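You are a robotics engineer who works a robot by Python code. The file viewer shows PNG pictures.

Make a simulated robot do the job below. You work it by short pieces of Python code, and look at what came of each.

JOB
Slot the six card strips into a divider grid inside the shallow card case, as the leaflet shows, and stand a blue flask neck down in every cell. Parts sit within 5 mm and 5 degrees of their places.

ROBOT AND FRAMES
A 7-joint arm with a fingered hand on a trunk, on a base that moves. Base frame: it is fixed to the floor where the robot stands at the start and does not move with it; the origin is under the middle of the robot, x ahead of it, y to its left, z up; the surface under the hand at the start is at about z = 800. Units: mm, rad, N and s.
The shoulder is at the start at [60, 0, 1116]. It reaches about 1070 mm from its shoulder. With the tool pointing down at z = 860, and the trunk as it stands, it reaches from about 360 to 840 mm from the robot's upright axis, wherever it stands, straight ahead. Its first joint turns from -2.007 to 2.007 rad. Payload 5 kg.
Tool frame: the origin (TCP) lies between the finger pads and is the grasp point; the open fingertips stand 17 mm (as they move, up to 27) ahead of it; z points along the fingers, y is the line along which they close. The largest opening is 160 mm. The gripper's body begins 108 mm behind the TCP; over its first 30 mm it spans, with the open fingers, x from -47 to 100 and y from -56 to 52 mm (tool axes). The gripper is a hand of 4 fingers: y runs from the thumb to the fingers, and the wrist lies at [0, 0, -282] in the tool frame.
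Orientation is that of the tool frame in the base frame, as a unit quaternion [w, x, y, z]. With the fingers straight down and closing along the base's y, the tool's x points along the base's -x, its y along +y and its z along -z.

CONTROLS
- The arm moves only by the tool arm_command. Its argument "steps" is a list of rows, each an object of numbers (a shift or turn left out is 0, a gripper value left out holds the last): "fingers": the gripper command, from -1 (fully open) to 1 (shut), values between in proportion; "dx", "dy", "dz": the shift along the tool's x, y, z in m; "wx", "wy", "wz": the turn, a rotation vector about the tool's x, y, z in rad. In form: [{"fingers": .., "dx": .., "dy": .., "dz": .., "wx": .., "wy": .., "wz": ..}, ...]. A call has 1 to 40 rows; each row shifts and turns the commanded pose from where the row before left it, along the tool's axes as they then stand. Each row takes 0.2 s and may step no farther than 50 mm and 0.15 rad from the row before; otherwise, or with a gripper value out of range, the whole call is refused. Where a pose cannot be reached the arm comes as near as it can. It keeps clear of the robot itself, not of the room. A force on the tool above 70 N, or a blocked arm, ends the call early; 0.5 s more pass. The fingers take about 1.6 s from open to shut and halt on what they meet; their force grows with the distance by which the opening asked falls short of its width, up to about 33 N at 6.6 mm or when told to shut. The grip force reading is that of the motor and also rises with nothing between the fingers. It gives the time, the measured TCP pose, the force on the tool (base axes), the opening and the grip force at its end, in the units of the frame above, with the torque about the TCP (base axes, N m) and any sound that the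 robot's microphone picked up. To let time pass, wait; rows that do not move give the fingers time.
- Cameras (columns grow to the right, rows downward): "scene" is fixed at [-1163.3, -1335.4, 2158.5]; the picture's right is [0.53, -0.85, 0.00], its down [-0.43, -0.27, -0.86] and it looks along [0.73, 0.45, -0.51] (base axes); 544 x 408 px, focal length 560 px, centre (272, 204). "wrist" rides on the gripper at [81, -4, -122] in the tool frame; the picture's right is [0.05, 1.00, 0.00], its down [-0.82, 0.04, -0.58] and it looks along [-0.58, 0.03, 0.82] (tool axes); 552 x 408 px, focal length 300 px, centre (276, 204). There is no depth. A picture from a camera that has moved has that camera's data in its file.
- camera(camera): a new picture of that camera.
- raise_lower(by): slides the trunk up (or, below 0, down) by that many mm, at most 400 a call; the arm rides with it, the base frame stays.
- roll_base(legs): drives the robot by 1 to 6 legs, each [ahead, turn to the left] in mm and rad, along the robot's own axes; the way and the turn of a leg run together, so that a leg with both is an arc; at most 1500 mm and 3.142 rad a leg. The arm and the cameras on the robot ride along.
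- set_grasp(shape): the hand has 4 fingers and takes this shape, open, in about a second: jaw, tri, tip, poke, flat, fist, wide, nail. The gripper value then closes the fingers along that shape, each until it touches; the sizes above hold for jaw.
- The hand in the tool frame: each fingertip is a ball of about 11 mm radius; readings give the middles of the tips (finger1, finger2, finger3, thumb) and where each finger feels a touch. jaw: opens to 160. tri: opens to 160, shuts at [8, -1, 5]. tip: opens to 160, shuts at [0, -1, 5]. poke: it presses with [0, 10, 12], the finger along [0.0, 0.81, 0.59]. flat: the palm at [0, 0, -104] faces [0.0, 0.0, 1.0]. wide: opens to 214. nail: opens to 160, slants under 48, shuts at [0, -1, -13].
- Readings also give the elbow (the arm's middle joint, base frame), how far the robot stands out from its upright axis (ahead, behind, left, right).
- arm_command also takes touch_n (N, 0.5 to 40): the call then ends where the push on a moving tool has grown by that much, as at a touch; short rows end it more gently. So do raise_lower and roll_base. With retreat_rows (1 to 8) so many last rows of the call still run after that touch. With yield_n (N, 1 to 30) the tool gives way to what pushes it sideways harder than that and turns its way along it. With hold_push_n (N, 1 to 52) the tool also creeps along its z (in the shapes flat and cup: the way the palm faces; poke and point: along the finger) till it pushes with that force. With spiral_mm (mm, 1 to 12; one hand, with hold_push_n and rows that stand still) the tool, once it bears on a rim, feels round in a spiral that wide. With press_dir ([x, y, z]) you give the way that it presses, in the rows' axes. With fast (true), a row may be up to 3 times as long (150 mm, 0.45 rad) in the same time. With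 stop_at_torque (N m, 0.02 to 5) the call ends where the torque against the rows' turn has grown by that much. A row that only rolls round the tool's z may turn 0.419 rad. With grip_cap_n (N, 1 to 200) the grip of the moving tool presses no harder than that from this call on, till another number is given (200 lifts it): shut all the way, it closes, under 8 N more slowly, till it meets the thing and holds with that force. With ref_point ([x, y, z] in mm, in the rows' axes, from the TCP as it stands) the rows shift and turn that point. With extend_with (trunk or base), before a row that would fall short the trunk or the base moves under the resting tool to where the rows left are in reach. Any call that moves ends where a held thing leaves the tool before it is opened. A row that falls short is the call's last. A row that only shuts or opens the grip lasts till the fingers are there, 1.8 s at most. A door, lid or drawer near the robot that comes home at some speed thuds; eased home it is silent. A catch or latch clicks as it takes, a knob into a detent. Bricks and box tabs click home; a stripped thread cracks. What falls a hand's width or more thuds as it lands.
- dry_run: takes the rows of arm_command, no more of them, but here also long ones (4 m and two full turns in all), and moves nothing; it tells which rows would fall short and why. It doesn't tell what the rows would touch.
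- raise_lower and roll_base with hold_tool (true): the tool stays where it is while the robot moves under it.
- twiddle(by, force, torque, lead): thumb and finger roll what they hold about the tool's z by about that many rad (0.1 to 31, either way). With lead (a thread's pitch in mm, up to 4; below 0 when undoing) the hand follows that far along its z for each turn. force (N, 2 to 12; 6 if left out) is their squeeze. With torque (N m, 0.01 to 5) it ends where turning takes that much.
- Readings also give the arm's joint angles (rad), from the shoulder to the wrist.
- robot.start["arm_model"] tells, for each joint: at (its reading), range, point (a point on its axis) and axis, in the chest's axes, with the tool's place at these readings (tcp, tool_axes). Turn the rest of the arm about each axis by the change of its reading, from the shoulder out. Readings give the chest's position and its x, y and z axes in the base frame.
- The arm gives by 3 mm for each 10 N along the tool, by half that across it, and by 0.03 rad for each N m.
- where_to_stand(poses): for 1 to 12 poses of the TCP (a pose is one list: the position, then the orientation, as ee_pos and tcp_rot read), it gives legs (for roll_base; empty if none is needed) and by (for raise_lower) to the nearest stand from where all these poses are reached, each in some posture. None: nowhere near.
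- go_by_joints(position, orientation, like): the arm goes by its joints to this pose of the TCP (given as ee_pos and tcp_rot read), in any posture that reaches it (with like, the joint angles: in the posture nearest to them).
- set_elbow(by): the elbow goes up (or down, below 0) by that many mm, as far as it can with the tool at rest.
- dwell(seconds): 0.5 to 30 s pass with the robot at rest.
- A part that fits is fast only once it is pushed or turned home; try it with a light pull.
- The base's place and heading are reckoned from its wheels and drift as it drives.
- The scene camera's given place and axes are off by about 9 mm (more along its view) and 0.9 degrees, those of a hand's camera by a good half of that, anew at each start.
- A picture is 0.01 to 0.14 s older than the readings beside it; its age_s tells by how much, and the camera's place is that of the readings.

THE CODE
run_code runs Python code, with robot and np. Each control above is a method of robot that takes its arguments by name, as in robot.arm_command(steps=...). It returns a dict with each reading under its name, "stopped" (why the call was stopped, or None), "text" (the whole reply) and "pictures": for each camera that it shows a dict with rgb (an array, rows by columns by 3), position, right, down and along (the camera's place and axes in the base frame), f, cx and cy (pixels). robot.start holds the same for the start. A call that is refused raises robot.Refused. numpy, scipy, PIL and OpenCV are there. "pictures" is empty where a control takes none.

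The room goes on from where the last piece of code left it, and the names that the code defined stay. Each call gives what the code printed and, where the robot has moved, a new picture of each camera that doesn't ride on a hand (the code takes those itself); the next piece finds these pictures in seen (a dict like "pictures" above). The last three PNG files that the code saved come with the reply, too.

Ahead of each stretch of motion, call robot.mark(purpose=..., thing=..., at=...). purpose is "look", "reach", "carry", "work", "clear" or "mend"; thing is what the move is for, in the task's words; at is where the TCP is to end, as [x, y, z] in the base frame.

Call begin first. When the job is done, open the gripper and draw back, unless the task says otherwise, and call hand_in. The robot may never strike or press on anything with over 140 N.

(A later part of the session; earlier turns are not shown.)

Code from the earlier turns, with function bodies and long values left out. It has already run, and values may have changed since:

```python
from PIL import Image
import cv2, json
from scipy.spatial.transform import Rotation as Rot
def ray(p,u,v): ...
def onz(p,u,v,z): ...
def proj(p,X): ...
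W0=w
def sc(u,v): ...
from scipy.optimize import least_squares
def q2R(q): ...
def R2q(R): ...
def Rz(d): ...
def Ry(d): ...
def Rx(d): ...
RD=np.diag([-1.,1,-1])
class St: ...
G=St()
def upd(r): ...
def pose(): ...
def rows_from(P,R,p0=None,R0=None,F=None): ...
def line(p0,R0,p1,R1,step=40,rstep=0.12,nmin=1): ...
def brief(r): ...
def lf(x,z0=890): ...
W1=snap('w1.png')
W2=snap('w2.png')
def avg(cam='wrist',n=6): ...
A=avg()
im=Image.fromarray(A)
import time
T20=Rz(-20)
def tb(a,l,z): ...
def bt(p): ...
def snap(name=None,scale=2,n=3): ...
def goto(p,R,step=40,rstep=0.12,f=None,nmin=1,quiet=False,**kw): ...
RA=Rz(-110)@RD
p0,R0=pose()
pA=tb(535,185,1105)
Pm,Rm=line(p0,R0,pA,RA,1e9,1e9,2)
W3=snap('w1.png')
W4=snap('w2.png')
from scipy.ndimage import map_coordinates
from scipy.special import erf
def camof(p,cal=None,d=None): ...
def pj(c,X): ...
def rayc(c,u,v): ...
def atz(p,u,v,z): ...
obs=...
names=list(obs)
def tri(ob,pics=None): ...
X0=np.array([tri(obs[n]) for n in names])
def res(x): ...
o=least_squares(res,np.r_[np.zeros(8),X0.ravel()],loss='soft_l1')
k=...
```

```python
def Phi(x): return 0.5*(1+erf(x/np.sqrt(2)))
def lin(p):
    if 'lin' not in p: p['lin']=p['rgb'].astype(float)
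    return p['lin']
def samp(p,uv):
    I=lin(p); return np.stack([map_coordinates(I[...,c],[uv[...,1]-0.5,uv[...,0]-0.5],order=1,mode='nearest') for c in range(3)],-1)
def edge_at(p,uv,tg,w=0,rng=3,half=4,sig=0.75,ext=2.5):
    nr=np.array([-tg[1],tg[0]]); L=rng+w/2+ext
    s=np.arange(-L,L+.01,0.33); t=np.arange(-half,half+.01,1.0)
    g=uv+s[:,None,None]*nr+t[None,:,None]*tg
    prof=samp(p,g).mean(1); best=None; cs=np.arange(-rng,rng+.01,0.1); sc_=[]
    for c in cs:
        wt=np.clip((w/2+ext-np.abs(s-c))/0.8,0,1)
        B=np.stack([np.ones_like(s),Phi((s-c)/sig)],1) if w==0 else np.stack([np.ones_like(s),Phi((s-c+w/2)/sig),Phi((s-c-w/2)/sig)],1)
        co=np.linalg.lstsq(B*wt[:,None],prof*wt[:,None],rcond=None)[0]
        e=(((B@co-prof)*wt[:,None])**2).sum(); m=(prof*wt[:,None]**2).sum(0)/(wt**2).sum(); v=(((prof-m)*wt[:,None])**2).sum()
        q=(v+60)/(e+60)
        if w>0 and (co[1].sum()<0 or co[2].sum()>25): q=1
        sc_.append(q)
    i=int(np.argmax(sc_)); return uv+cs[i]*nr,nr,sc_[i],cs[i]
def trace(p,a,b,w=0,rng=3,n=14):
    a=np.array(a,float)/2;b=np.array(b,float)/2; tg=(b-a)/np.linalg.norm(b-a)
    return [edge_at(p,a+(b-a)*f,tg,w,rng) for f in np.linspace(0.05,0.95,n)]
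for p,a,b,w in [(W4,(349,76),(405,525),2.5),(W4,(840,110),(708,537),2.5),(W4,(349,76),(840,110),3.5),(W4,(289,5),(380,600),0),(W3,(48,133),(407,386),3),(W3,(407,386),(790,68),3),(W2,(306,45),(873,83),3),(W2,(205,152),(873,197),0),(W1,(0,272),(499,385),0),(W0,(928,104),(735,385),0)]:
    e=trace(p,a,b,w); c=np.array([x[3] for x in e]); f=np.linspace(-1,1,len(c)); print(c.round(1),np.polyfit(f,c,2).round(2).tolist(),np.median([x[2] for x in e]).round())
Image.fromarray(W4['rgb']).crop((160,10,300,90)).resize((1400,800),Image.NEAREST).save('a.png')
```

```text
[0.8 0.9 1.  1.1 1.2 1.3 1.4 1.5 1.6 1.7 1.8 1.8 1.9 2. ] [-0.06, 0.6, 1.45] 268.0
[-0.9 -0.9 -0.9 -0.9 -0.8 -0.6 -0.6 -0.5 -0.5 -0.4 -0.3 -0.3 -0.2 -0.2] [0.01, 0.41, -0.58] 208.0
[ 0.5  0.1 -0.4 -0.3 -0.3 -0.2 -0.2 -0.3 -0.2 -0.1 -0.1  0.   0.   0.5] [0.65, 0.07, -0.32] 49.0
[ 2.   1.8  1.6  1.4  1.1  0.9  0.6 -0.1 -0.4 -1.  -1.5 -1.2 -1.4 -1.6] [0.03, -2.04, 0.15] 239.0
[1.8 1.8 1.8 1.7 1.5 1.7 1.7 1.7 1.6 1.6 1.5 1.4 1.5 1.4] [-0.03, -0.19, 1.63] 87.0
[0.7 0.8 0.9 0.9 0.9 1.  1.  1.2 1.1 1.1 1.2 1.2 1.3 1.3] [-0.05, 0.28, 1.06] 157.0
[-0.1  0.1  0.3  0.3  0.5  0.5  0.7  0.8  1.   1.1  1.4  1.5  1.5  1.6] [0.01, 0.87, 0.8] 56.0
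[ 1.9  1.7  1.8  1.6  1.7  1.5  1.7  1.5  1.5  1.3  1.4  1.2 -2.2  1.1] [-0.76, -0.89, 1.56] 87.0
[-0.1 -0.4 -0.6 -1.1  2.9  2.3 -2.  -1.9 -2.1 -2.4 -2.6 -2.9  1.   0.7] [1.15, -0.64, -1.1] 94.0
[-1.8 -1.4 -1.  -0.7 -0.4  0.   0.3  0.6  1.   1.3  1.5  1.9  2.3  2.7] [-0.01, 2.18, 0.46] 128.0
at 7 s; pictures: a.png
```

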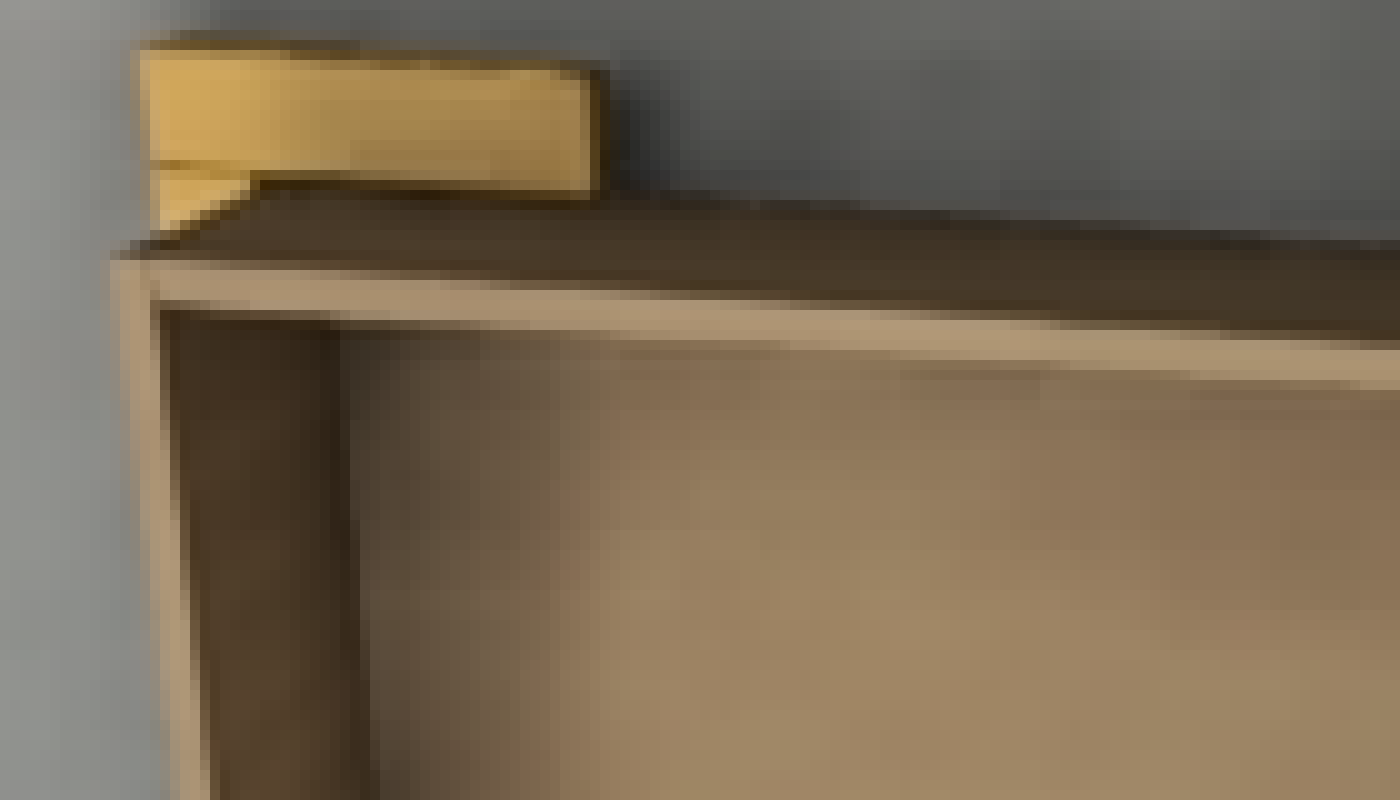

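```python
for p in G.pics:
    e,Re=p['ee']; print((Re.T@(p['position']-e)).round(2).tolist(),(Re.T@p['along']).round(4).tolist(),(Re.T@p['right']).round(4).tolist())
MASK=np.zeros((408,552),np.uint8)
for poly in ([(120,300),(170,280),(245,310),(250,520),(300,660),(340,816),(0,816),(0,470),(55,410),(55,340)],[(900,240),(950,205),(1104,250),(1104,816),(775,816),(815,600),(815,440),(855,350),(900,325)],[(450,816),(520,788),(700,788),(770,816)]):
    cv2.fillPoly(MASK,[(np.array(poly)/2).astype(np.int32)],1)
MASK=cv2.dilate(MASK,np.ones((9,9),np.uint8))
for p in G.pics: p['mask']=MASK
def fr(a,l,yaw):
    R=Rz(-20+yaw); o=tb(a,l,0)
    return lambda x,y,z: o+R@np.array([x,y,z],float)
PAR=dict(z0=800,ca=557,cl=53,cy=0,cL=328,cW=254,cH=78,cF=4,u1a=399,u1l=420,u1y=0,u2a=562,u2l=437,u2y=0,uL=248,uW=106,uH=92,ta=375,ty=0,tl=610)
PAR['u1y']=-0.5
def model(P):
    S={}; z0=P['z0']; f=fr(P['ca'],P['cl'],P['cy']); x,y,h=P['cW']/2,P['cL']/2,z0+P['cH']
    S['cB']=(f(x,-y,h),f(x,y,h),4); S['cF']=(f(-x,-y,h),f(-x,y,h),4); S['cL']=(f(-x,y,h),f(x,y,h),4); S['cR']=(f(-x,-y,h),f(x,-y,h),4)
    zf=z0+P['cF']
    S['fB']=(f(x-2,-y+2,zf),f(x-2,y-2,zf),0); S['fF']=(f(-x+2,-y+2,zf),f(-x+2,y-2,zf),0); S['fR']=(f(-x+2,-y+2,zf),f(x-2,-y+2,zf),0); S['fL']=(f(-x+2,y-2,zf),f(x-2,y-2,zf),0)
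    S['oL']=(f(-x+50,y+2,z0),f(x-50,y+2,z0),0)
    S['vBR']=(f(x-2,-y+2,zf),f(x-2,-y+2,h),0); S['vFR']=(f(-x+2,-y+2,zf),f(-x+2,-y+2,h),0); S['vBL']=(f(x-2,y-2,zf),f(x-2,y-2,h),0); S['vFL']=(f(-x+2,y-2,zf),f(-x+2,y-2,h),0)
    for k in ('u1','u2'):
        f=fr(P[k+'a'],P[k+'l'],P[k+'y']); y=P['uL']/2; w=P['uW']; h=z0+P['uH']; t=1.5
        S[k+'t']=(f(0,-y,h),f(0,y,h),3); S[k+'L']=(f(0,y,h),f(w,y,h),3); S[k+'R']=(f(0,-y,h),f(w,-y,h),3)
        S[k+'bF']=(f(-t,-y,z0),f(-t,y,z0),0); S[k+'bB']=(f(t,-y,z0),f(t,y,z0),0)
        S[k+'bLi']=(f(0,y-t,z0),f(w,y-t,z0),0); S[k+'bRi']=(f(0,-y+t,z0),f(w,-y+t,z0),0); S[k+'bRo']=(f(0,-y-t,z0),f(w,-y-t,z0),0); S[k+'bLo']=(f(0,y+t,z0),f(w,y+t,z0),0)
        S[k+'eLi']=(f(w,y-t,z0),f(w,y-t,h),0); S[k+'eRi']=(f(w,-y+t,z0),f(w,-y+t,h),0)
        S[k+'vR']=(f(-t,-y-t,z0),f(-t,-y-t,h),0); S[k+'vL']=(f(-t,y+t,z0),f(-t,y+t,h),0)
    f=fr(P['ta'],0,P['ty']); S['tF']=(f(0,-500,z0),f(0,600,z0),0); S['tL']=(f(0,P['tl'],z0),f(300,P['tl'],z0),0)
    return S
VIS={0:['cL','cB','fB','oL','u1t','u1L','u1R','u1bB','u1bLi','u1bRi','u1eLi','u1eRi','u2t','u2L','u2R','u2bF','u2bLi','u2bRi','u2vR','u2vL'],
     1:['cL','cB','fB','fR','vBL','u2t','u2R','u2bF','u2bRo','u1bLi','u1eLi'],2:['cB','cL','cR','fB','vBL','vBR'],3:['cB','cL','cR','cF','fB','fR','fF','vBR','vFR','vBL'],4:['cB','cL','cR','cF','fB','fR','fF','oL','vBR','vFR','vBL','vFL']}
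def measure(p,c,seg,rng,step=14,tr=(0.06,0.94),qmin=6):
    A,B,w=seg; out=[]; o,R=c[0],c[1]
    ts=np.linspace(tr[0],tr[1],200); X=A+ts[:,None]*(B-A); ok=((X-o)@R[:,2])>30; uv=pj(c,X); last=None
    d=(B-A)/np.linalg.norm(B-A)
    for t,Xi,q,k in zip(ts,X,uv,ok):
        if not k or not(6<q[0]<546 and 6<q[1]<402) or p['mask'][int(q[1]),int(q[0])]: continue
        if last is not None and np.linalg.norm(q-last)<step: continue
        last=q; tg=pj(c,Xi+d)-q; tg/=np.linalg.norm(tg); wp=0
        if w>0:
            sd=np.cross(d,[0,0,1.]); sd/=np.linalg.norm(sd); wp=abs((pj(c,Xi+sd*w/2)-pj(c,Xi-sd*w/2))@[-tg[1],tg[0]])
        m,nr,s_,cc=edge_at(p,q,tg,wp,rng,half=3,sig=0.6)
        if s_>qmin and abs(cc)<rng-0.05: out.append((t,m,nr,w>0))
    return out
def draw(p,c,segs,name,scale=2,crop=None,pts=None):
    im=cv2.resize(p['rgb'],None,fx=scale,fy=scale,interpolation=cv2.INTER_CUBIC)
    for A,B,*_ in segs:
        X=A+np.linspace(0,1,40)[:,None]*(B-A); X=X[((X-c[0])@c[1][:,2])>30]
        for q in pj(c,X):
            if abs(q).max()<2000: cv2.circle(im,(int(q[0]*scale),int(q[1]*scale)),1 if scale>2 else 0,(255,0,0),-1)
    for q in (pts if pts is not None else []): cv2.circle(im,(int(q[0]*scale),int(q[1]*scale)),1,(0,255,0),-1)
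    if crop: im=im[crop[1]*scale:crop[3]*scale,crop[0]*scale:crop[2]*scale]
    Image.fromarray(im).save(name)
G.cal[6:]=0
D={i:np.zeros(6) for i in range(50)}
def fit(rng,sp=0.7,sr=2.5,fixed=()):
    S=model(PAR); M={}
    for i in VIS:
        c=camof(G.pics[i],None,D[i])
        for n in VIS[i]:
            m=measure(G.pics[i],c,S[n],rng)
            if m: M[i,n]=(np.array([x[0] for x in m]),np.array([x[1] for x in m]),np.array([x[2] for x in m]),0.2 if m[0][3] else 0.4)
    keys=[k for k in PAR if k not in fixed]; vs=list(VIS); x0=np.r_[[PAR[k] for k in keys],G.cal[:6],np.concatenate([D[i] for i in vs])]; nk=len(keys)
    def rs(x,det=False):
        S=model({**PAR,**dict(zip(keys,x[:nk]))}); cal=np.r_[x[nk:nk+6],0,0]; dd=x[nk+6:].reshape(-1,6); cs={i:camof(G.pics[i],cal,d) for i,d in zip(vs,dd)}; r=[]; de={}
        for (i,n),(t,m,nr,sg) in M.items():
            A,B,_=S[n]; e=((pj(cs[i],A+t[:,None]*(B-A))-m)*nr).sum(1); de[i,n]=e; e=e/sg
            r.append(np.sign(e)*np.sqrt(2*np.log1p(e*e/2)))
        if det: return de
        return np.r_[np.concatenate(r),cal[:3]/4,cal[3:6]/7,(dd[:,:3]/sp).ravel(),(dd[:,3:]/sr).ravel(),(x[:nk]-x0[:nk])/30]
    o=least_squares(rs,x0); x=o.x
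    PAR.update(zip(keys,x[:nk])); G.cal[:6]=x[nk:nk+6]
    for i,d in zip(vs,x[nk+6:].reshape(-1,6)): D[i]=d
    return rs(x,True),np.sqrt(np.diag(np.linalg.inv(o.jac.T@o.jac)))[:nk+6]
t=time.time()
for rng in (8,5,2.5): de,sd=fit(rng)
print(time.time()-t,{k:round(v,1) for k,v in PAR.items()},G.cal,sd); [print(D[i]) for i in VIS]
print({k:(len(e),round(float(np.median(e)),1)) for k,e in de.items()})
for i in (0,4): S=model(PAR); draw(G.pics[i],camof(G.pics[i],None,D[i]),[S[n] for n in VIS[i]+['tF','tL']],f'd{i}.png')
```

```text
[79.0, -2.8, -122.6] [-0.5771, 0.0291, 0.8161] [0.0515, 0.9987, 0.0007]
[81.5, -2.63, -122.87] [-0.5764, 0.0334, 0.8165] [0.0547, 0.9984, -0.0021]
[81.81, -2.62, -120.54] [-0.5768, 0.0288, 0.8162] [0.0503, 0.9988, 0.0002]
[83.26, -2.21, -123.01] [-0.5771, 0.029, 0.8162] [0.0524, 0.9986, 0.0015]
[81.89, -4.17, -123.5] [-0.5765, 0.0293, 0.8165] [0.0514, 0.9986, 0.0005]
28.114790439605713 {'z0': np.float64(798.9), 'ca': np.float64(556.2), 'cl': np.float64(54.3), 'cy': np.float64(-0.4), 'cL': np.float64(328.4), 'cW': np.float64(256.0), 'cH': np.float64(84.6), 'cF': np.float64(4.8), 'u1a': np.float64(399.4), 'u1l': np.float64(418.8), 'u1y': np.float64(1.0), 'u2a': np.float64(564.6), 'u2l': np.float64(436.8), 'u2y': np.float64(-0.9), 'uL': np.float64(246.6), 'uW': np.float64(106.1), 'uH': np.float64(99.4), 'ta': np.float64(375.0), 'ty': np.float64(-0.0), 'tl': np.float64(610.0)} [-0.4  2.3  1.1 -8.2  1.5 -4.3  0.   0. ] [ 4.5  0.9  0.9  0.2  1.3  1.   0.6  0.5  0.9  1.   0.2  0.9  1.1  0.2  1.   0.5  0.5 30.  30.  30.   0.7  2.4  3.   1.3  2.4  2.7]
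[ 0.1  0.1 -0.1  0.4 -0.3  0.7]
[-0.  -0.3  0.2 -1.4 -1.3 -1.8]
[-0.2  0.3  0.4  1.2  0.6  1.6]
[ 0.2 -0.3 -0.2 -1.4  0.1 -0.1]
[-0.   0.2 -0.4  0.8 -0.6  0.1]
{(0, 'cL'): (10, -0.0), (0, 'cB'): (2, 0.0), (0, 'fB'): (5, 0.1), (0, 'oL'): (8, -0.1), (0, 'u1t'): (6, -0.0), (0, 'u1L'): (8, -0.0), (0, 'u1R'): (4, 0.1), (0, 'u1bB'): (6, 1.8), (0, 'u1bLi'): (5, 0.0), (0, 'u1bRi'): (3, 0.0), (0, 'u1eLi'): (3, 0.0), (0, 'u1eRi'): (3, -0.1), (0, 'u2t'): (14, -0.0), (0, 'u2L'): (5, 0.2), (0, 'u2R'): (5, -0.0), (0, 'u2bF'): (11, -0.0), (0, 'u2bLi'): (2, -0.1), (0, 'u2bRi'): (1, 0.2), (0, 'u2vR'): (3, -0.0), (0, 'u2vL'): (3, -0.1), (1, 'cL'): (10, 0.0), (1, 'cB'): (16, 0.0), (1, 'fB'): (16, -0.1), (1, 'vBL'): (2, -0.2), (1, 'u2t'): (7, 0.0), (1, 'u2R'): (6, -0.1), (1, 'u2bF'): (11, 0.1), (1, 'u2bRo'): (5, 0.1), (1, 'u1bLi'): (3, 0.1), (1, 'u1eLi'): (2, -0.1), (2, 'cB'): (18, -0.0), (2, 'cL'): (2, -0.0), (2, 'cR'): (1, 0.0), (2, 'fB'): (12, -0.0), (2, 'vBL'): (1, -1.9), (2, 'vBR'): (1, 0.1), (3, 'cB'): (16, 0.0), (3, 'cL'): (2, -0.0), (3, 'cR'): (14, -0.0), (3, 'cF'): (4, 0.0), (3, 'fB'): (14, -0.1), (3, 'fR'): (12, 0.0), (3, 'fF'): (3, 0.1), (3, 'vFR'): (3, -0.0), (3, 'vBL'): (2, 0.0), (4, 'cB'): (14, 0.0), (4, 'cL'): (16, 0.0), (4, 'cR'): (10, -0.1), (4, 'cF'): (14, -0.0), (4, 'fB'): (12, -0.1), (4, 'fR'): (9, 0.1), (4, 'fF'): (13, -0.0), (4, 'oL'): (8, -0.0), (4, 'vBR'): (2, 0.8), (4, 'vFR'): (3, -0.2), (4, 'vBL'): (1, -0.3), (4, 'vFL'): (1, 2.1)}
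at 7 s; pictures: d0.png, d4.png
```

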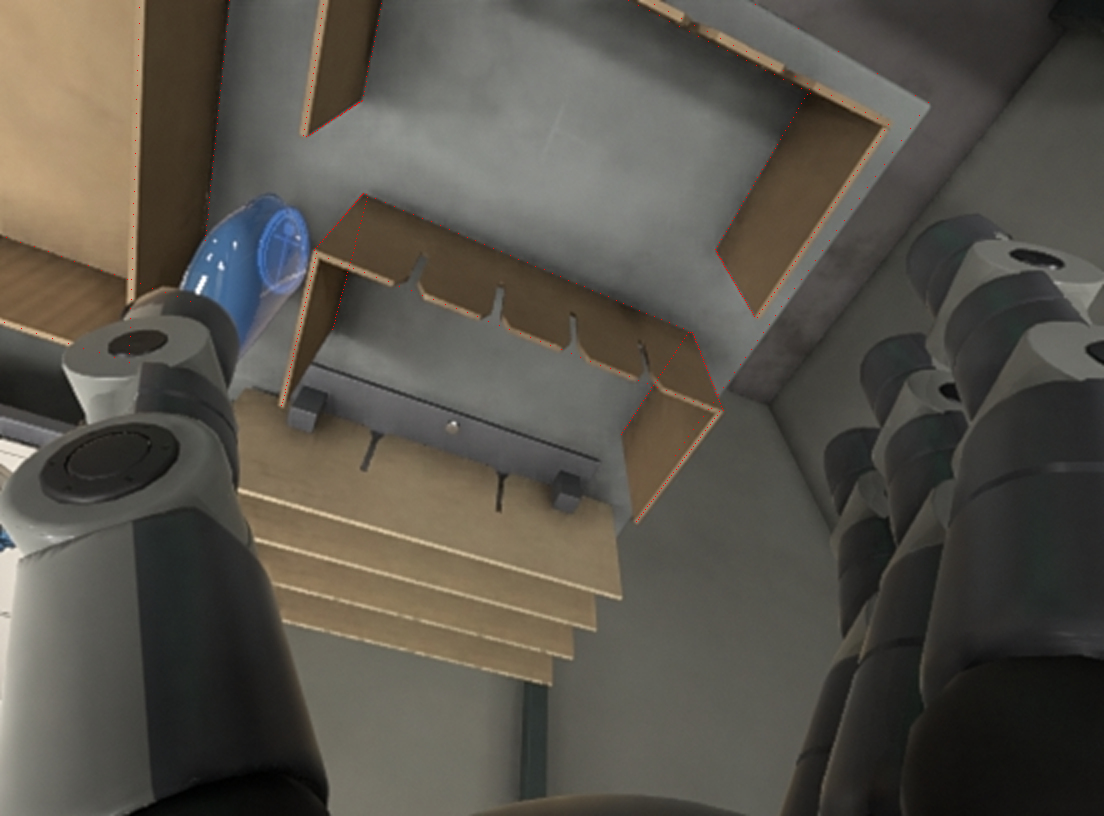

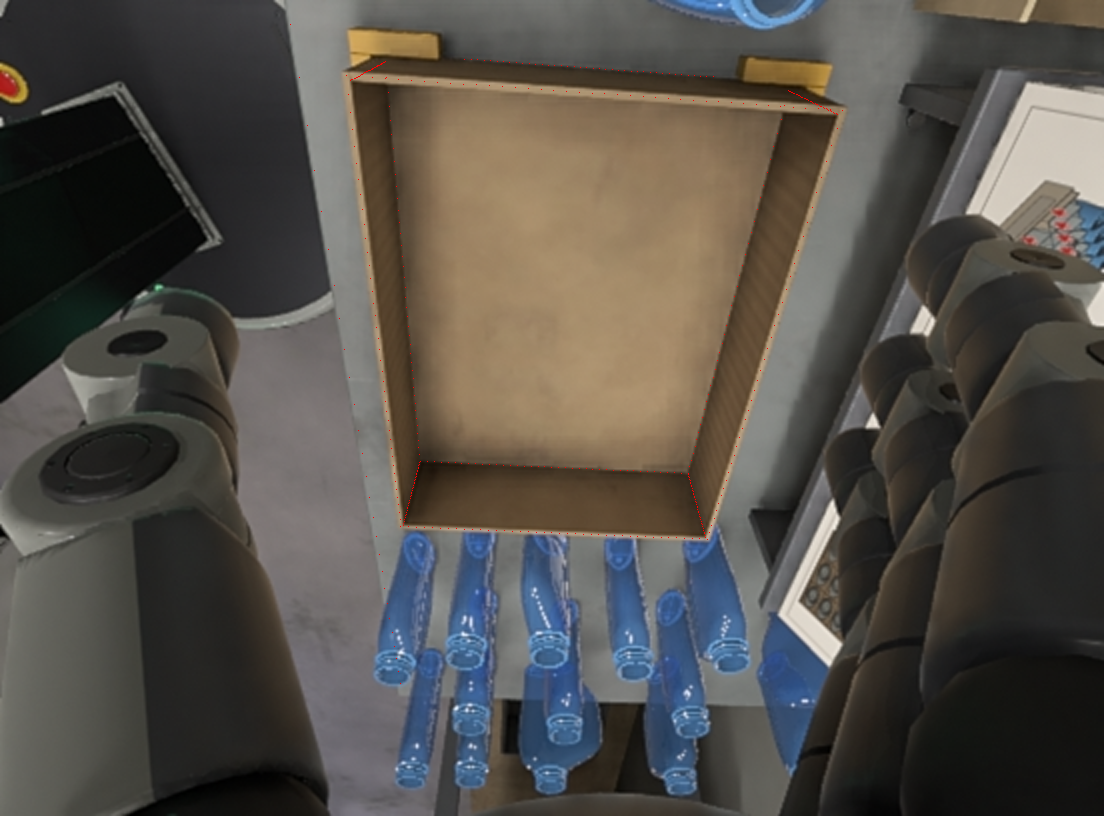

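```python
AM=robot.start['arm_model']; AX=np.array(AM['axis']); AX/=np.linalg.norm(AX,axis=1)[:,None]; PT=np.array(AM['point']); Q0=np.array(AM['at']); RNG=np.array(AM['range'])
TA=np.array(AM['tool_axes']).T
def rod(a,t):
    K=np.array([[0,-a[2],a[1]],[a[2],0,-a[0]],[-a[1],a[0],0]]); return np.eye(3)+np.sin(t)*K+(1-np.cos(t))*K@K
def fk(q,chest=None,full=False):
    R=np.eye(3); t=np.zeros(3); pts=[]; axs=[]
    for i in range(7):
        pts.append(R@PT[i]+t); axs.append(R@AX[i])
        Ri=rod(AX[i],q[i]-Q0[i]); t=R@(PT[i]-Ri@PT[i])+t; R=R@Ri
    p=R@np.array(AM['tcp'])+t; Rt=R@TA
    cp,cR=(np.array(G.last['chest position']),np.array(G.last['chest axes']).T) if chest is None else chest
    if full: return cR@p+cp,cR@Rt,np.array(pts)@cR.T+cp,np.array(axs)@cR.T
    return cR@p+cp,cR@Rt
logs=[robot.start]+G.log
for lg,p,i in zip(logs,G.pics,range(9)):
    f,Rf=fk(lg['joint angles'],(np.array([0,0,1116.]),np.eye(3))); Re=q2R(lg['tcp_rot']); o,Rc,_,_=camof(p,np.zeros(8))
    Rct=np.array([[0.0515,0.9987,0.0007],[-0.815,0.0424,-0.5779],[-0.5771,0.0291,0.8161]]).T
    Rt=Rc@Rct.T
    print('ee-fk',(np.array(lg['ee_pos'])-f),'cam-fk',o-Rt@[81,-4,-122]-f,'rot',Rot.from_matrix(Re@Rf.T).as_rotvec()*1000,Rot.from_matrix(Rt@Rf.T).as_rotvec()*1000)
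r=robot.camera(camera='wrist'); print(r.keys(), r['pictures']['wrist']['position'],W4['position'])
print(pA)
```

```text
ee-fk [-0.2 -0.1  0.1] cam-fk [1.8 1.1 0.7] rot [ 0.  -0.1  0.2] [ 0.  -0.1  0.2]
ee-fk [ 1.6  0.3 -0.6] cam-fk [1.2 2.4 0.1] rot [-0.3  0.3  0.9] [2.3 0.7 4.5]
ee-fk [ 1.1 -0.9  2.1] cam-fk [1.1 0.5 0.5] rot [-2.4  0.1  1.4] [-1.6  0.3  0.4]
ee-fk [-0.3 -0.7 -0.8] cam-fk [0.3 2.2 0.1] rot [ 0.4  0.9 -1.8] [-0.   1.7 -1.1]
ee-fk [ 0.9  1.2 -0.1] cam-fk [1.  2.2 1.3] rot [-0.4  0.2 -0.9] [ 0.3 -0.2 -1. ]
dict_keys(['stopped', 'text', 'taken', 'pictures']) [ 589.9   71.9 1227.6] [ 589.9   71.9 1227.6]
[ 566.    -9.1 1105. ]
at 7 s; pictures: none, as the robot has not moved
```

```python
G.est=(pA*0.5+pose()[0]*0.5, RA)
def meas(): return np.array(G.last['ee_pos'],float), q2R(G.last['tcp_rot'])
def pose(): return G.est[0].copy(),G.est[1].copy()
def fuse(r,p,R,k=0.4):
    upd(r); pm,Rm=meas(); dv=Rot.from_matrix(Rm@R.T).as_rotvec()
    if r['stopped'] or np.linalg.norm(pm-p)>4 or np.linalg.norm(dv)>0.012: G.est=(pm,Rm)
    else: G.est=(p+k*(pm-p),Rot.from_rotvec(k*dv).as_matrix()@R)
    G.err=(bt(pm-p),bt(dv)*1000)
def run(P,Rs,F=None,quiet=False,**kw):
    r=robot.arm_command(steps=rows_from(P,Rs,F=F),**kw); fuse(r,P[-1],Rs[-1])
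    if F is not None:
        ff=[x for x in F if x is not None]
        if ff: G.f=ff[-1]
    if not quiet or r['stopped']: brief(r)
    return r
def brief(r):
    print('t',r.get('time'),'tb',bt(r['ee_pos']),'err',*getattr(G,'err',()),'F',bt(r['force']),'M',bt(r['moment']).round(2).tolist(),'open',r.get('opening'),'grip',r.get('grip_force'),'stop',r.get('stopped'))
    ks=[k for k in r if k not in ('time','ee_pos','force','moment','opening','grip_force','stopped','tcp_rot','shape','fingertips','elbow','trunk travel left (down, up)','robot x, y, heading','stands out','chest position','chest axes','pictures','text',"joints allow a turn about the tool's z of")]
    print('   ',{k:r[k] for k in ks})
def goto(p,R,step=40,rstep=0.12,f=None,nmin=1,quiet=False,**kw):
    P,Rs=line(*pose(),p,R,step,rstep,nmin)
    F=None if f is None else list(np.linspace(G.f,f,len(P)+1)[1:])
    return run(P,Rs,F,quiet,**kw)
def fo(o,mx=160.): return float(np.clip(1-2*o/mx,-1,1))
def mark(purpose,thing,at): robot.mark(purpose=purpose,thing=thing,at=[round(float(x),1) for x in at])
RU1=Rz(-110+PAR['u1y'])@RD
mark('reach','first U-shaped card strip',tb(PAR['u1a'],PAR['u1l'],872))
r=goto(tb(PAR['u1a'],PAR['u1l'],965),RU1,f=fo(90)); print(r['fingertips']); W5=snap('w1.png')
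```

```text
t 8.9 tb [396.9 418.7 964.1] err [-2.5 -0.1 -0.9] [-7.8 -4.3  5.4] F [-0.2  1.  -0.2] M [0.0, -0.01, 0.01] open 93.4 grip 0.8 stop None
    {'joint angles': [-0.506, 0.408, 0.012, 1.82, -0.302, 1.07, 0.564]}
[[29.9, 54.9, 5.3], [0.0, 55.0, 7.3], [-29.6, 54.7, 6.6], [0.4, -59.4, 4.8]]
at 9 s; pictures: scene, w1.png
```

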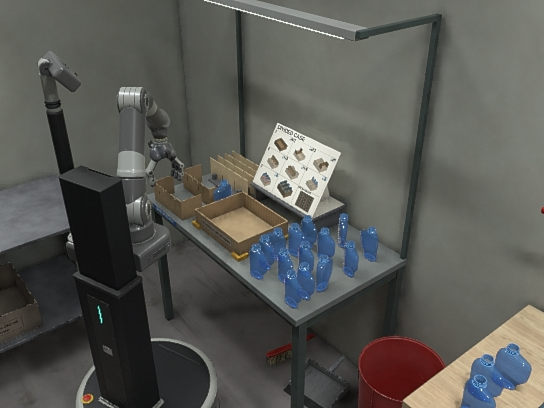

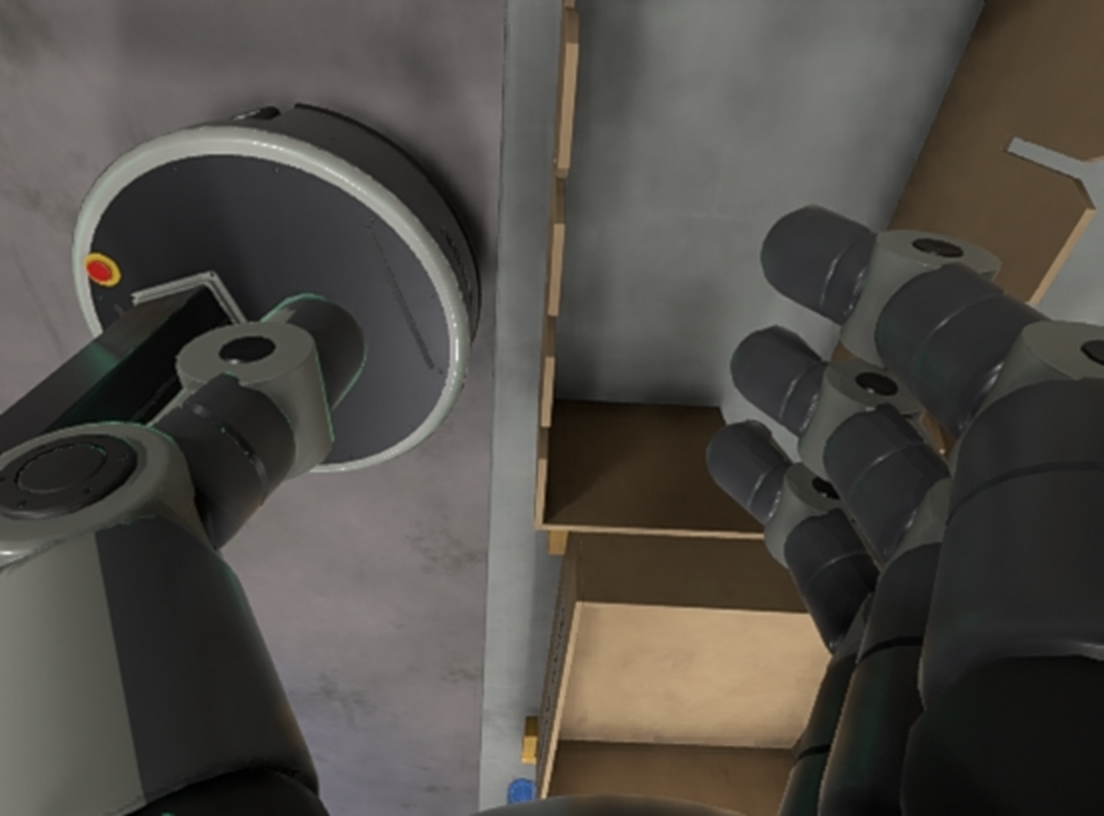

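```python
def handmask(p,tips,pad=3):
    o,R,f,k=c=camof(p); e,Re=p['ee']; m=np.zeros((408,552),np.uint8)
    for i,tp in enumerate(tips):
        tp=np.array(tp); sg=1 if i<3 else -1; y=abs(tp[1])
        ch=[(tp,12),(np.array([tp[0],sg*(y*0.75+36),-14]),16),(np.array([tp[0],sg*(y*0.4+46),-55]),17 if i<3 else 22),(np.array([tp[0],sg*42,-105]),18 if i<3 else 24)]
        for (a,ra),(b,rb) in zip(ch[:-1],ch[1:]):
            for t in np.linspace(0,1,15):
                X=e+Re@(a+(b-a)*t); z=(X-o)@R[:,2]; q=pj(c,X)
                if z>10 and abs(q).max()<3000: cv2.circle(m,(int(q[0]),int(q[1])),int((ra+(rb-ra)*t)*f/z*np.sqrt(1+((q-[276,204])**2).sum()/f**2*0.7)+pad),1,-1)
    m[388:,220:390]=1
    return m
W5['mask']=handmask(W5,G.last['fingertips'])
VIS[5]=['u1t','u1R','u1bRi','u1bB','u2bF','u2t','cF','fR','tF']; VIS[4]+=['tF']; VIS[0]+=['tF','tL']; VIS[0].remove('u1bB')
for rng in (4,2): de,sd=fit(rng,sp=0.6,sr=1.5)
print({k:round(float(v),1) for k,v in PAR.items()},G.cal,sd); [print(D[i]) for i in VIS]
print({k:(len(e),round(float(np.median(e)),1)) for k,e in de.items() if k[0]==5})
S=model(PAR); q=dict(W5); q['rgb']=(W5['rgb']*(1-0.4*W5['mask'][...,None])).astype(np.uint8); draw(q,camof(W5,None,D[5]),[S[n] for n in VIS[5]],'d0.png')
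```

```text
{'z0': 801.2, 'ca': 556.0, 'cl': 54.4, 'cy': -0.4, 'cL': 327.8, 'cW': 255.6, 'cH': 84.0, 'cF': 4.5, 'u1a': 399.6, 'u1l': 418.2, 'u1y': 1.0, 'u2a': 564.3, 'u2l': 436.1, 'u2y': -0.9, 'uL': 245.9, 'uW': 105.8, 'uH': 99.0, 'ta': 372.9, 'ty': -0.3, 'tl': 611.7} [-0.8  2.9  0.3 -8.9  2.  -4.3  0.   0. ] [3.8 0.7 0.6 0.1 0.7 0.5 0.4 0.4 0.5 0.5 0.1 0.5 0.5 0.1 0.6 0.3 0.3 0.9 0.1 0.9 0.5 2.1 2.8 0.8 1.6 1.7]
[ 0.1 -0.1  0.   0.1  0.4  0.6]
[-0.  -0.3  0.3 -1.1 -0.9 -1.7]
[-0.3  0.6  0.5  1.4  0.6  1.3]
[ 0.3 -0.4  0.1 -0.7  0.3 -0.3]
[-0.   0.1 -0.4  0.7 -0.7 -0.3]
[-0.   0.1 -0.5 -1.1  0.6  0.7]
{(5, 'u1t'): (13, -0.0), (5, 'u1R'): (7, 0.0), (5, 'u1bRi'): (5, 0.1), (5, 'u1bB'): (9, 0.4), (5, 'u2bF'): (8, -0.1), (5, 'u2t'): (3, 0.0), (5, 'cF'): (6, 0.1), (5, 'fR'): (7, 0.0), (5, 'tF'): (24, -0.1)}
at 9 s; pictures: d0.png
```

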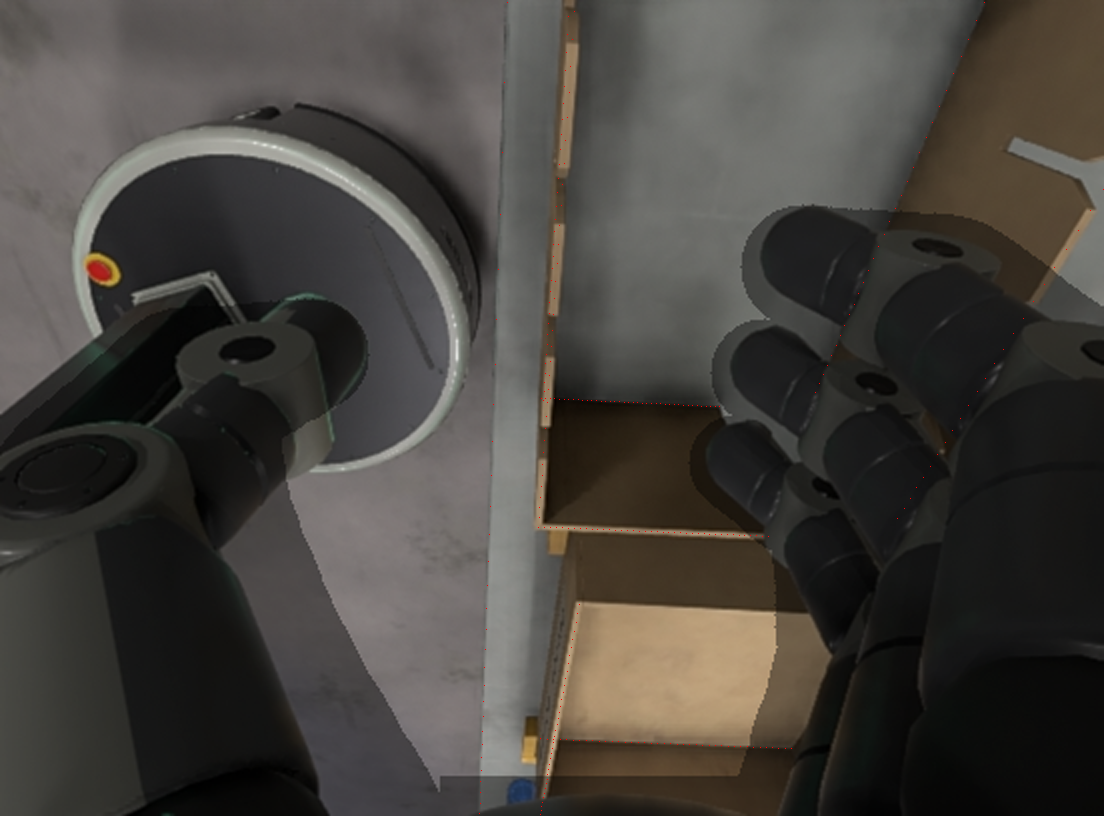

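```python
pg=tb(PAR['u1a']+1,PAR['u1l'],872)
r=goto(pg,RU1,f=fo(30),step=25)
r=upd(robot.arm_command(steps=[{'fingers':1.0}],grip_cap_n=22)); G.f=1.0; brief(r); print(r['fingertips']); W6=snap('w1.png')
```

```text
t 10.2 tb [400.4 418.4 871.2] err [-0.3  0.2 -0.8] [5.6 1.  6.5] F [-0.4  0.1  0.9] M [0.01, 0.0, -0.01] open 32.3 grip 10.6 stop None
    {'joint angles': [-0.517, 0.552, -0.016, 1.874, -0.197, 0.831, 0.597]}
t 12.1 tb [400.4 418.5 871.2] err [-0.3  0.2 -0.8] [5.6 1.  6.5] F [-0.8  0.5  0.1] M [0.01, -0.07, -0.01] open 0.3 grip 21.3 stop None
    {'mean force': [0.15, 0.09, -0.14], 'touch': [[30.3, 0.0, 5.9], [0.3, -0.4, 5.8], [-30.6, -0.4, 5.5], [-0.2, -3.3, 3.6]], 'joint angles': [-0.517, 0.55, -0.016, 1.876, -0.197, 0.827, 0.599]}
[[29.9, 9.0, 6.2], [0.0, 9.1, 5.4], [-29.7, 9.2, 5.7], [0.5, -11.7, 2.7]]
at 12 s; pictures: scene, w1.png
```

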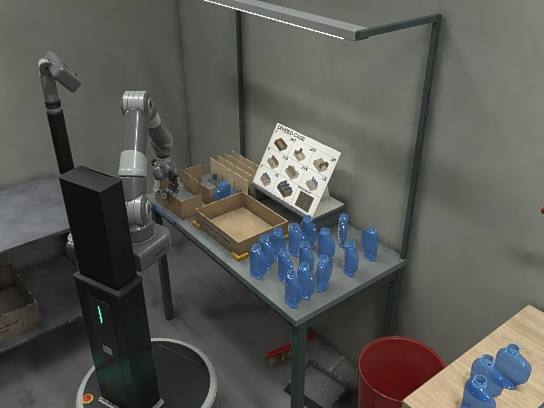

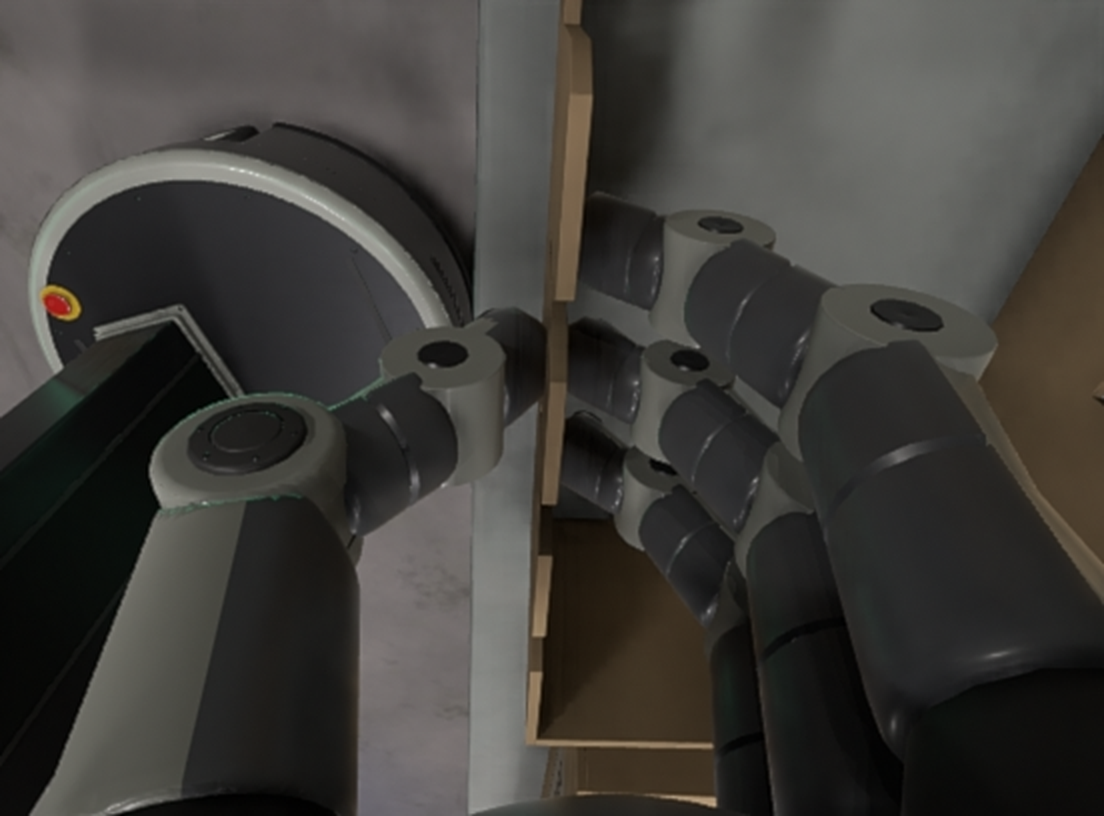

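```python
def rectify(p,c,O,ex,ey,xr,yr,ppm=4):
    xs=np.arange(xr[0],xr[1],1/ppm)+0.5/ppm; ys=np.arange(yr[1],yr[0],-1/ppm)-0.5/ppm
    X=O+xs[None,:,None]*ex+ys[:,None,None]*ey
    uv=pj(c,X).astype(np.float32)-0.5
    return cv2.remap(p['rgb'],uv[...,0],uv[...,1],cv2.INTER_CUBIC)
def grid(im,xr,yr,ppm,st=10):
    im=im.copy()
    for x in range(int(np.ceil(xr[0]/st))*st,int(xr[1])+1,st):
        u=int((x-xr[0])*ppm); cv2.line(im,(u,0),(u,12 if x%50 else 22),(255,255,0),1)
        if x%50==0: cv2.putText(im,str(x),(u+2,32),0,0.45,(255,255,0),1)
    for y in range(int(np.ceil(yr[0]/st))*st,int(yr[1])+1,st):
        v=int((yr[1]-y)*ppm); cv2.line(im,(0,v),(12 if y%50 else 22,v),(255,255,0),1)
        if y%50==0: cv2.putText(im,str(y),(24,v+4),0,0.45,(255,255,0),1)
    return im
def cam(i): return camof(G.pics[i],None,D[i])
def tri2(ob):
    A=np.zeros((3,3));b=np.zeros(3)
    for i,(u,v) in ob.items():
        o,d=rayc(cam(i),u/2,v/2); M=np.eye(3)-np.outer(d,d); A+=M; b+=M@o
    return bt(np.linalg.solve(A,b))
for n in ('f1','f1t','screw','ledgeL','ledgeR','sheetL','sheetR'): print(n,tri2(obs[n]))
def az(i,u,v,z):
    o,d=rayc(cam(i),u/2,v/2); return bt(o+d*(z-o[2])/d[2])
for uv in [(622,598),(596,630),(573,658),(552,684)]: print(az(0,*uv,900))
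for uv in [(524,396),(513,438),(502,477),(491,514)]: print(az(1,*uv,900))
f=fr(PAR['u2a'],PAR['u2l'],PAR['u2y']); O=f(-1.5,0,0)
a=grid(rectify(W0,cam(0),O,f(-1.5,1,0)-O,np.array([0,0,1.]),(-135,135),(790,910),5),(-135,135),(790,910),5); Image.fromarray(a).save('a.png')
ims=[grid(rectify(G.pics[i],cam(i),tb(743.5,0,0),tb(0,1,0),np.array([0,0,1.]),(250,600),(790,920),4),(250,600),(790,920),4) for i in (0,1)]
Image.fromarray(np.vstack(ims)).save('b.png')
```

```text
f1 [741.1 259.6 814.6]
f1t [745.6 261.2 906.4]
screw [714.4 421.6 808.6]
ledgeL [746.3 241.7 897.1]
ledgeR [ 743.2 -182.8  897. ]
sheetL [758.2 237.6 907.6]
sheetR [ 755.7 -180.   907.8]
[753.  587.6 900. ]
[799.6 587.2 900. ]
[844.7 586.6 900. ]
[890.4 586.3 900. ]
[750.4 261.6 900. ]
[793.1 262.6 900. ]
[838.1 263.  900. ]
[886.6 263.  900. ]
at 12 s; pictures: a.png, b.png
```

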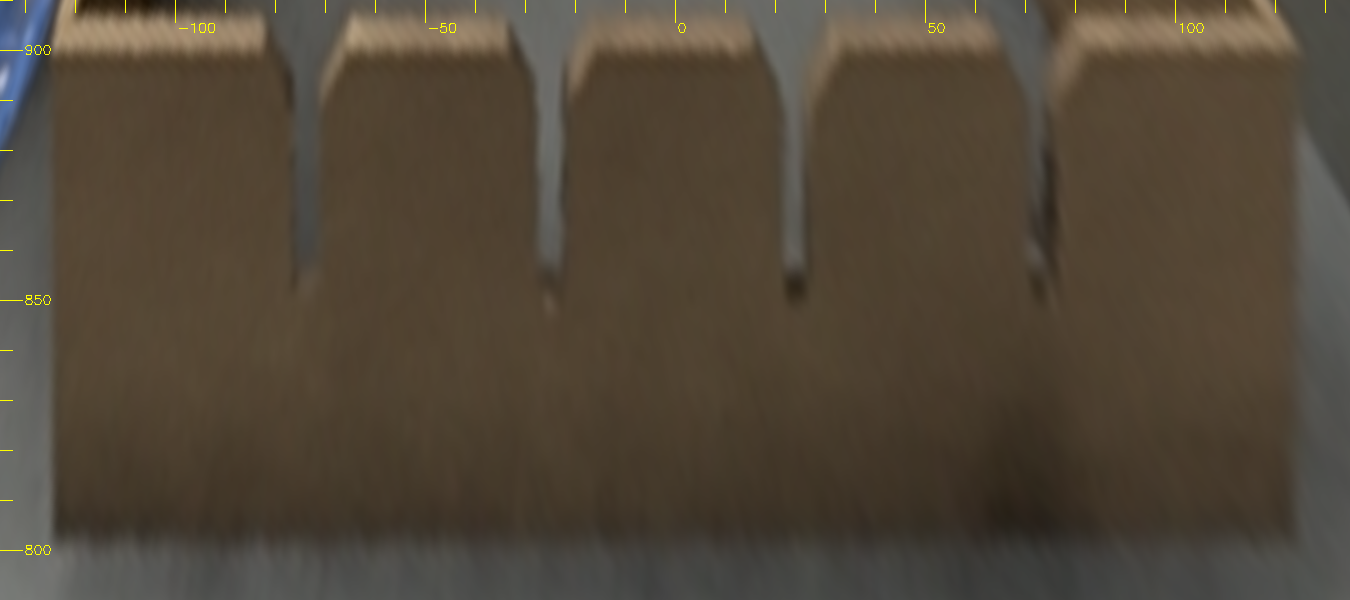

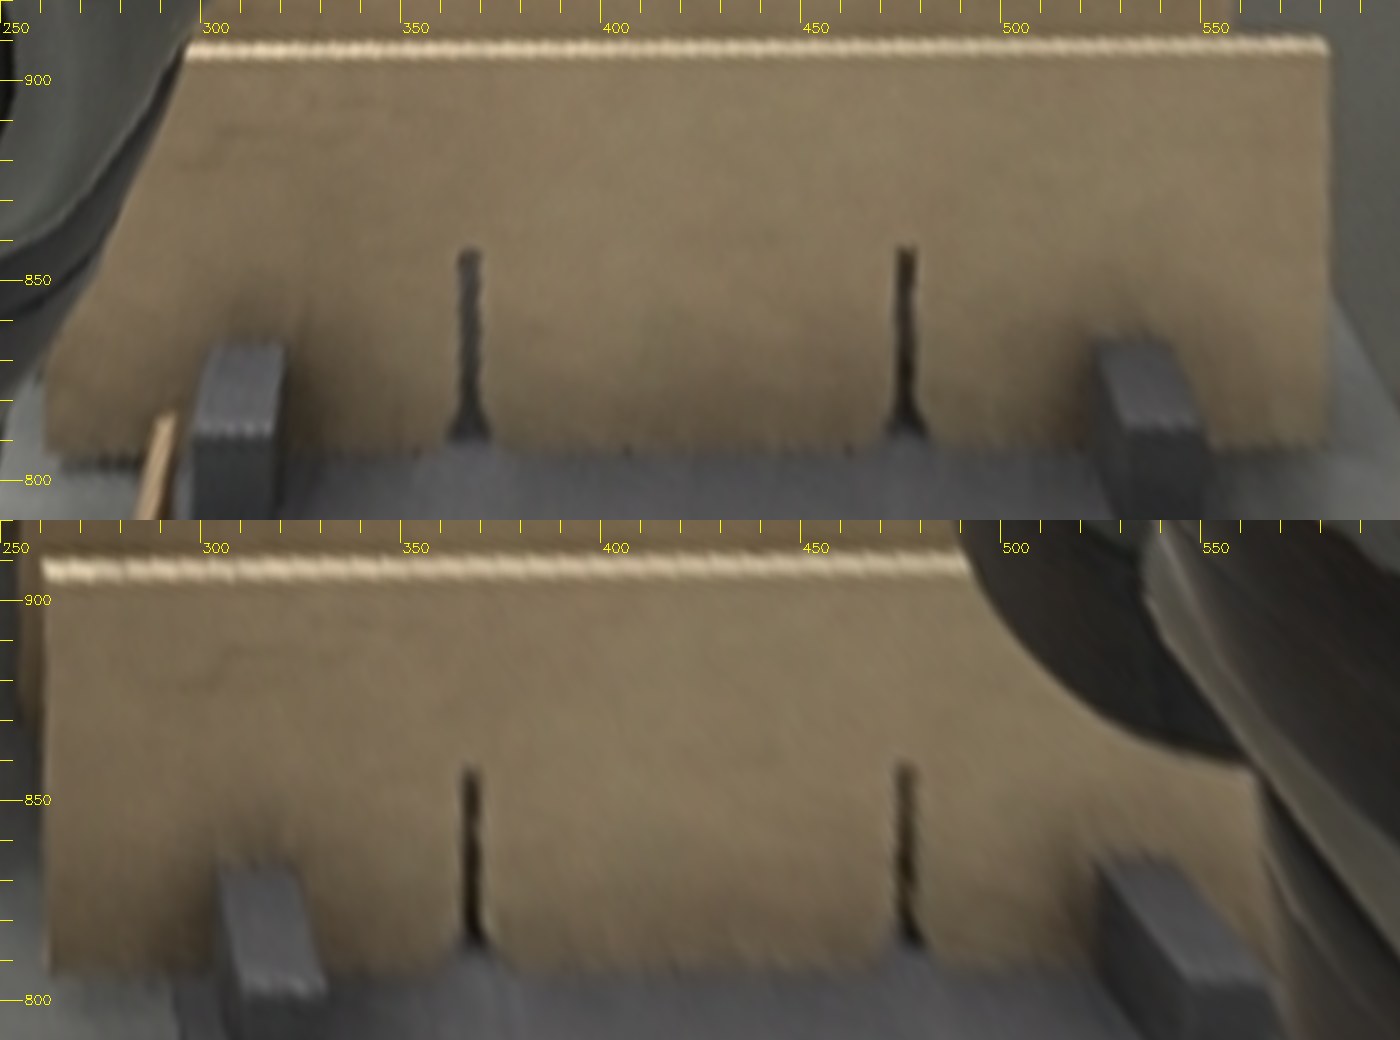

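```python
def path(wps,step=38,rstep=0.11,rad=50,p0=None,R0=None,ease=True):
    # wps: list of (p,R[,rad]); corners rounded; returns evenly timed rows
    if p0 is None: p0,R0=pose()
    Ps=[np.array(p0,float)]+[np.array(w[0],float) for w in wps]; Rs=[R0]+[w[1] for w in wps]; rads=[0]+[(w[2] if len(w)>2 else rad) for w in wps]
    def itp(a,b,t): return a[0]+(b[0]-a[0])*t, a[1]@Rot.from_rotvec(Rot.from_matrix(a[1].T@b[1]).as_rotvec()*t).as_matrix()
    def ln(a,b): return max(np.linalg.norm(b[0]-a[0]),Rot.from_matrix(a[1].T@b[1]).magnitude()*step/rstep)
    K=list(zip(Ps,Rs)); dense=[K[0]]; cur=K[0]
    for i in range(1,len(K)):
        if i<len(K)-1 and rads[i]>0:
            a=itp(K[i],K[i-1],min(0.5,rads[i]/max(ln(K[i-1],K[i]),1e-6))); b=itp(K[i],K[i+1],min(0.5,rads[i]/max(ln(K[i],K[i+1]),1e-6)))
            dense+=[itp(cur,a,t) for t in np.linspace(0,1,25)[1:]]
            dense+=[itp(itp(a,K[i],t),itp(K[i],b,t),t) for t in np.linspace(0,1,13)[1:]]; cur=b
        else:
            dense+=[itp(cur,K[i],t) for t in np.linspace(0,1,25)[1:]]; cur=K[i]
    s=np.r_[0,np.cumsum([max(ln(a,b),1e-9) for a,b in zip(dense[:-1],dense[1:])])]
    n=max(1,int(np.ceil(s[-1]/step+(1.0 if ease else 0)-1e-6))); wt=np.ones(n)
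    if ease and n>2: wt[0]=wt[-1]=0.5
    ss=np.cumsum(wt)/wt.sum()*s[-1]; P=[];R=[]
    for x in ss:
        j=min(max(np.searchsorted(s,x)-1,0),len(s)-2); a=itp(dense[j],dense[j+1],(x-s[j])/(s[j+1]-s[j])); P.append(a[0]); R.append(a[1])
    return P,R
CF=fr(PAR['ca'],PAR['cl'],PAR['cy']); RC=Rz(-20+PAR['cy'])
p0,R0=pose(); Rp=RC@RD
ph=CF(0,54.5-4+1.7,976)
P,R=path([(p0+[0,0,150],R0,90),(CF(-20,90,1050),Rp,70),(ph,Rp)])
print(len(P),np.array([bt(p) for p in P])[::2].T)
print(robot.dry_run(steps=rows_from(P,R))['text'])
mark('carry','first U-shaped card strip',CF(0,56,876))
r=run(P,R); print(r['fingertips']); W7=snap('w1.png')
```

```text
20 [[ 400.5  400.9  414.7  433.7  452.8  471.8  490.8  509.8  530.   552. ]
 [ 418.2  417.4  389.7  351.4  313.1  274.8  236.6  198.3  157.8  114.9]
 [ 890.3  964.9 1021.1 1028.6 1032.6 1036.5 1040.5 1044.4 1044.   992.2]]
every row is in reach
fingertips at the last pose, as now bent (base frame): [[535.0, -72.0, 970.0], [563.0, -82.0, 970.0], [591.0, -93.0, 970.0], [555.0, -102.0, 973.0]]
t 16.6 tb [557.8 106.2 975.5] err [ 1.5 -0.4 -0.5] [-3.6 -2.7  5.8] F [0.1 0.6 1.2] M [-0.01, -0.03, 0.0] open 0.0 grip 21.9 stop None
    {'touch': [[30.0, 1.7, 4.6], [-0.2, -0.4, 4.6], [-29.9, -0.3, 4.2], [-0.3, -3.5, 4.2]], 'joint angles': [0.157, 0.354, -0.026, 1.871, -0.283, 1.07, -1.691]}
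[[29.9, 9.0, 6.2], [0.1, 7.8, 6.2], [-30.4, 9.1, 6.4], [0.5, -11.7, 2.7]]
at 17 s; pictures: scene, w1.png
```

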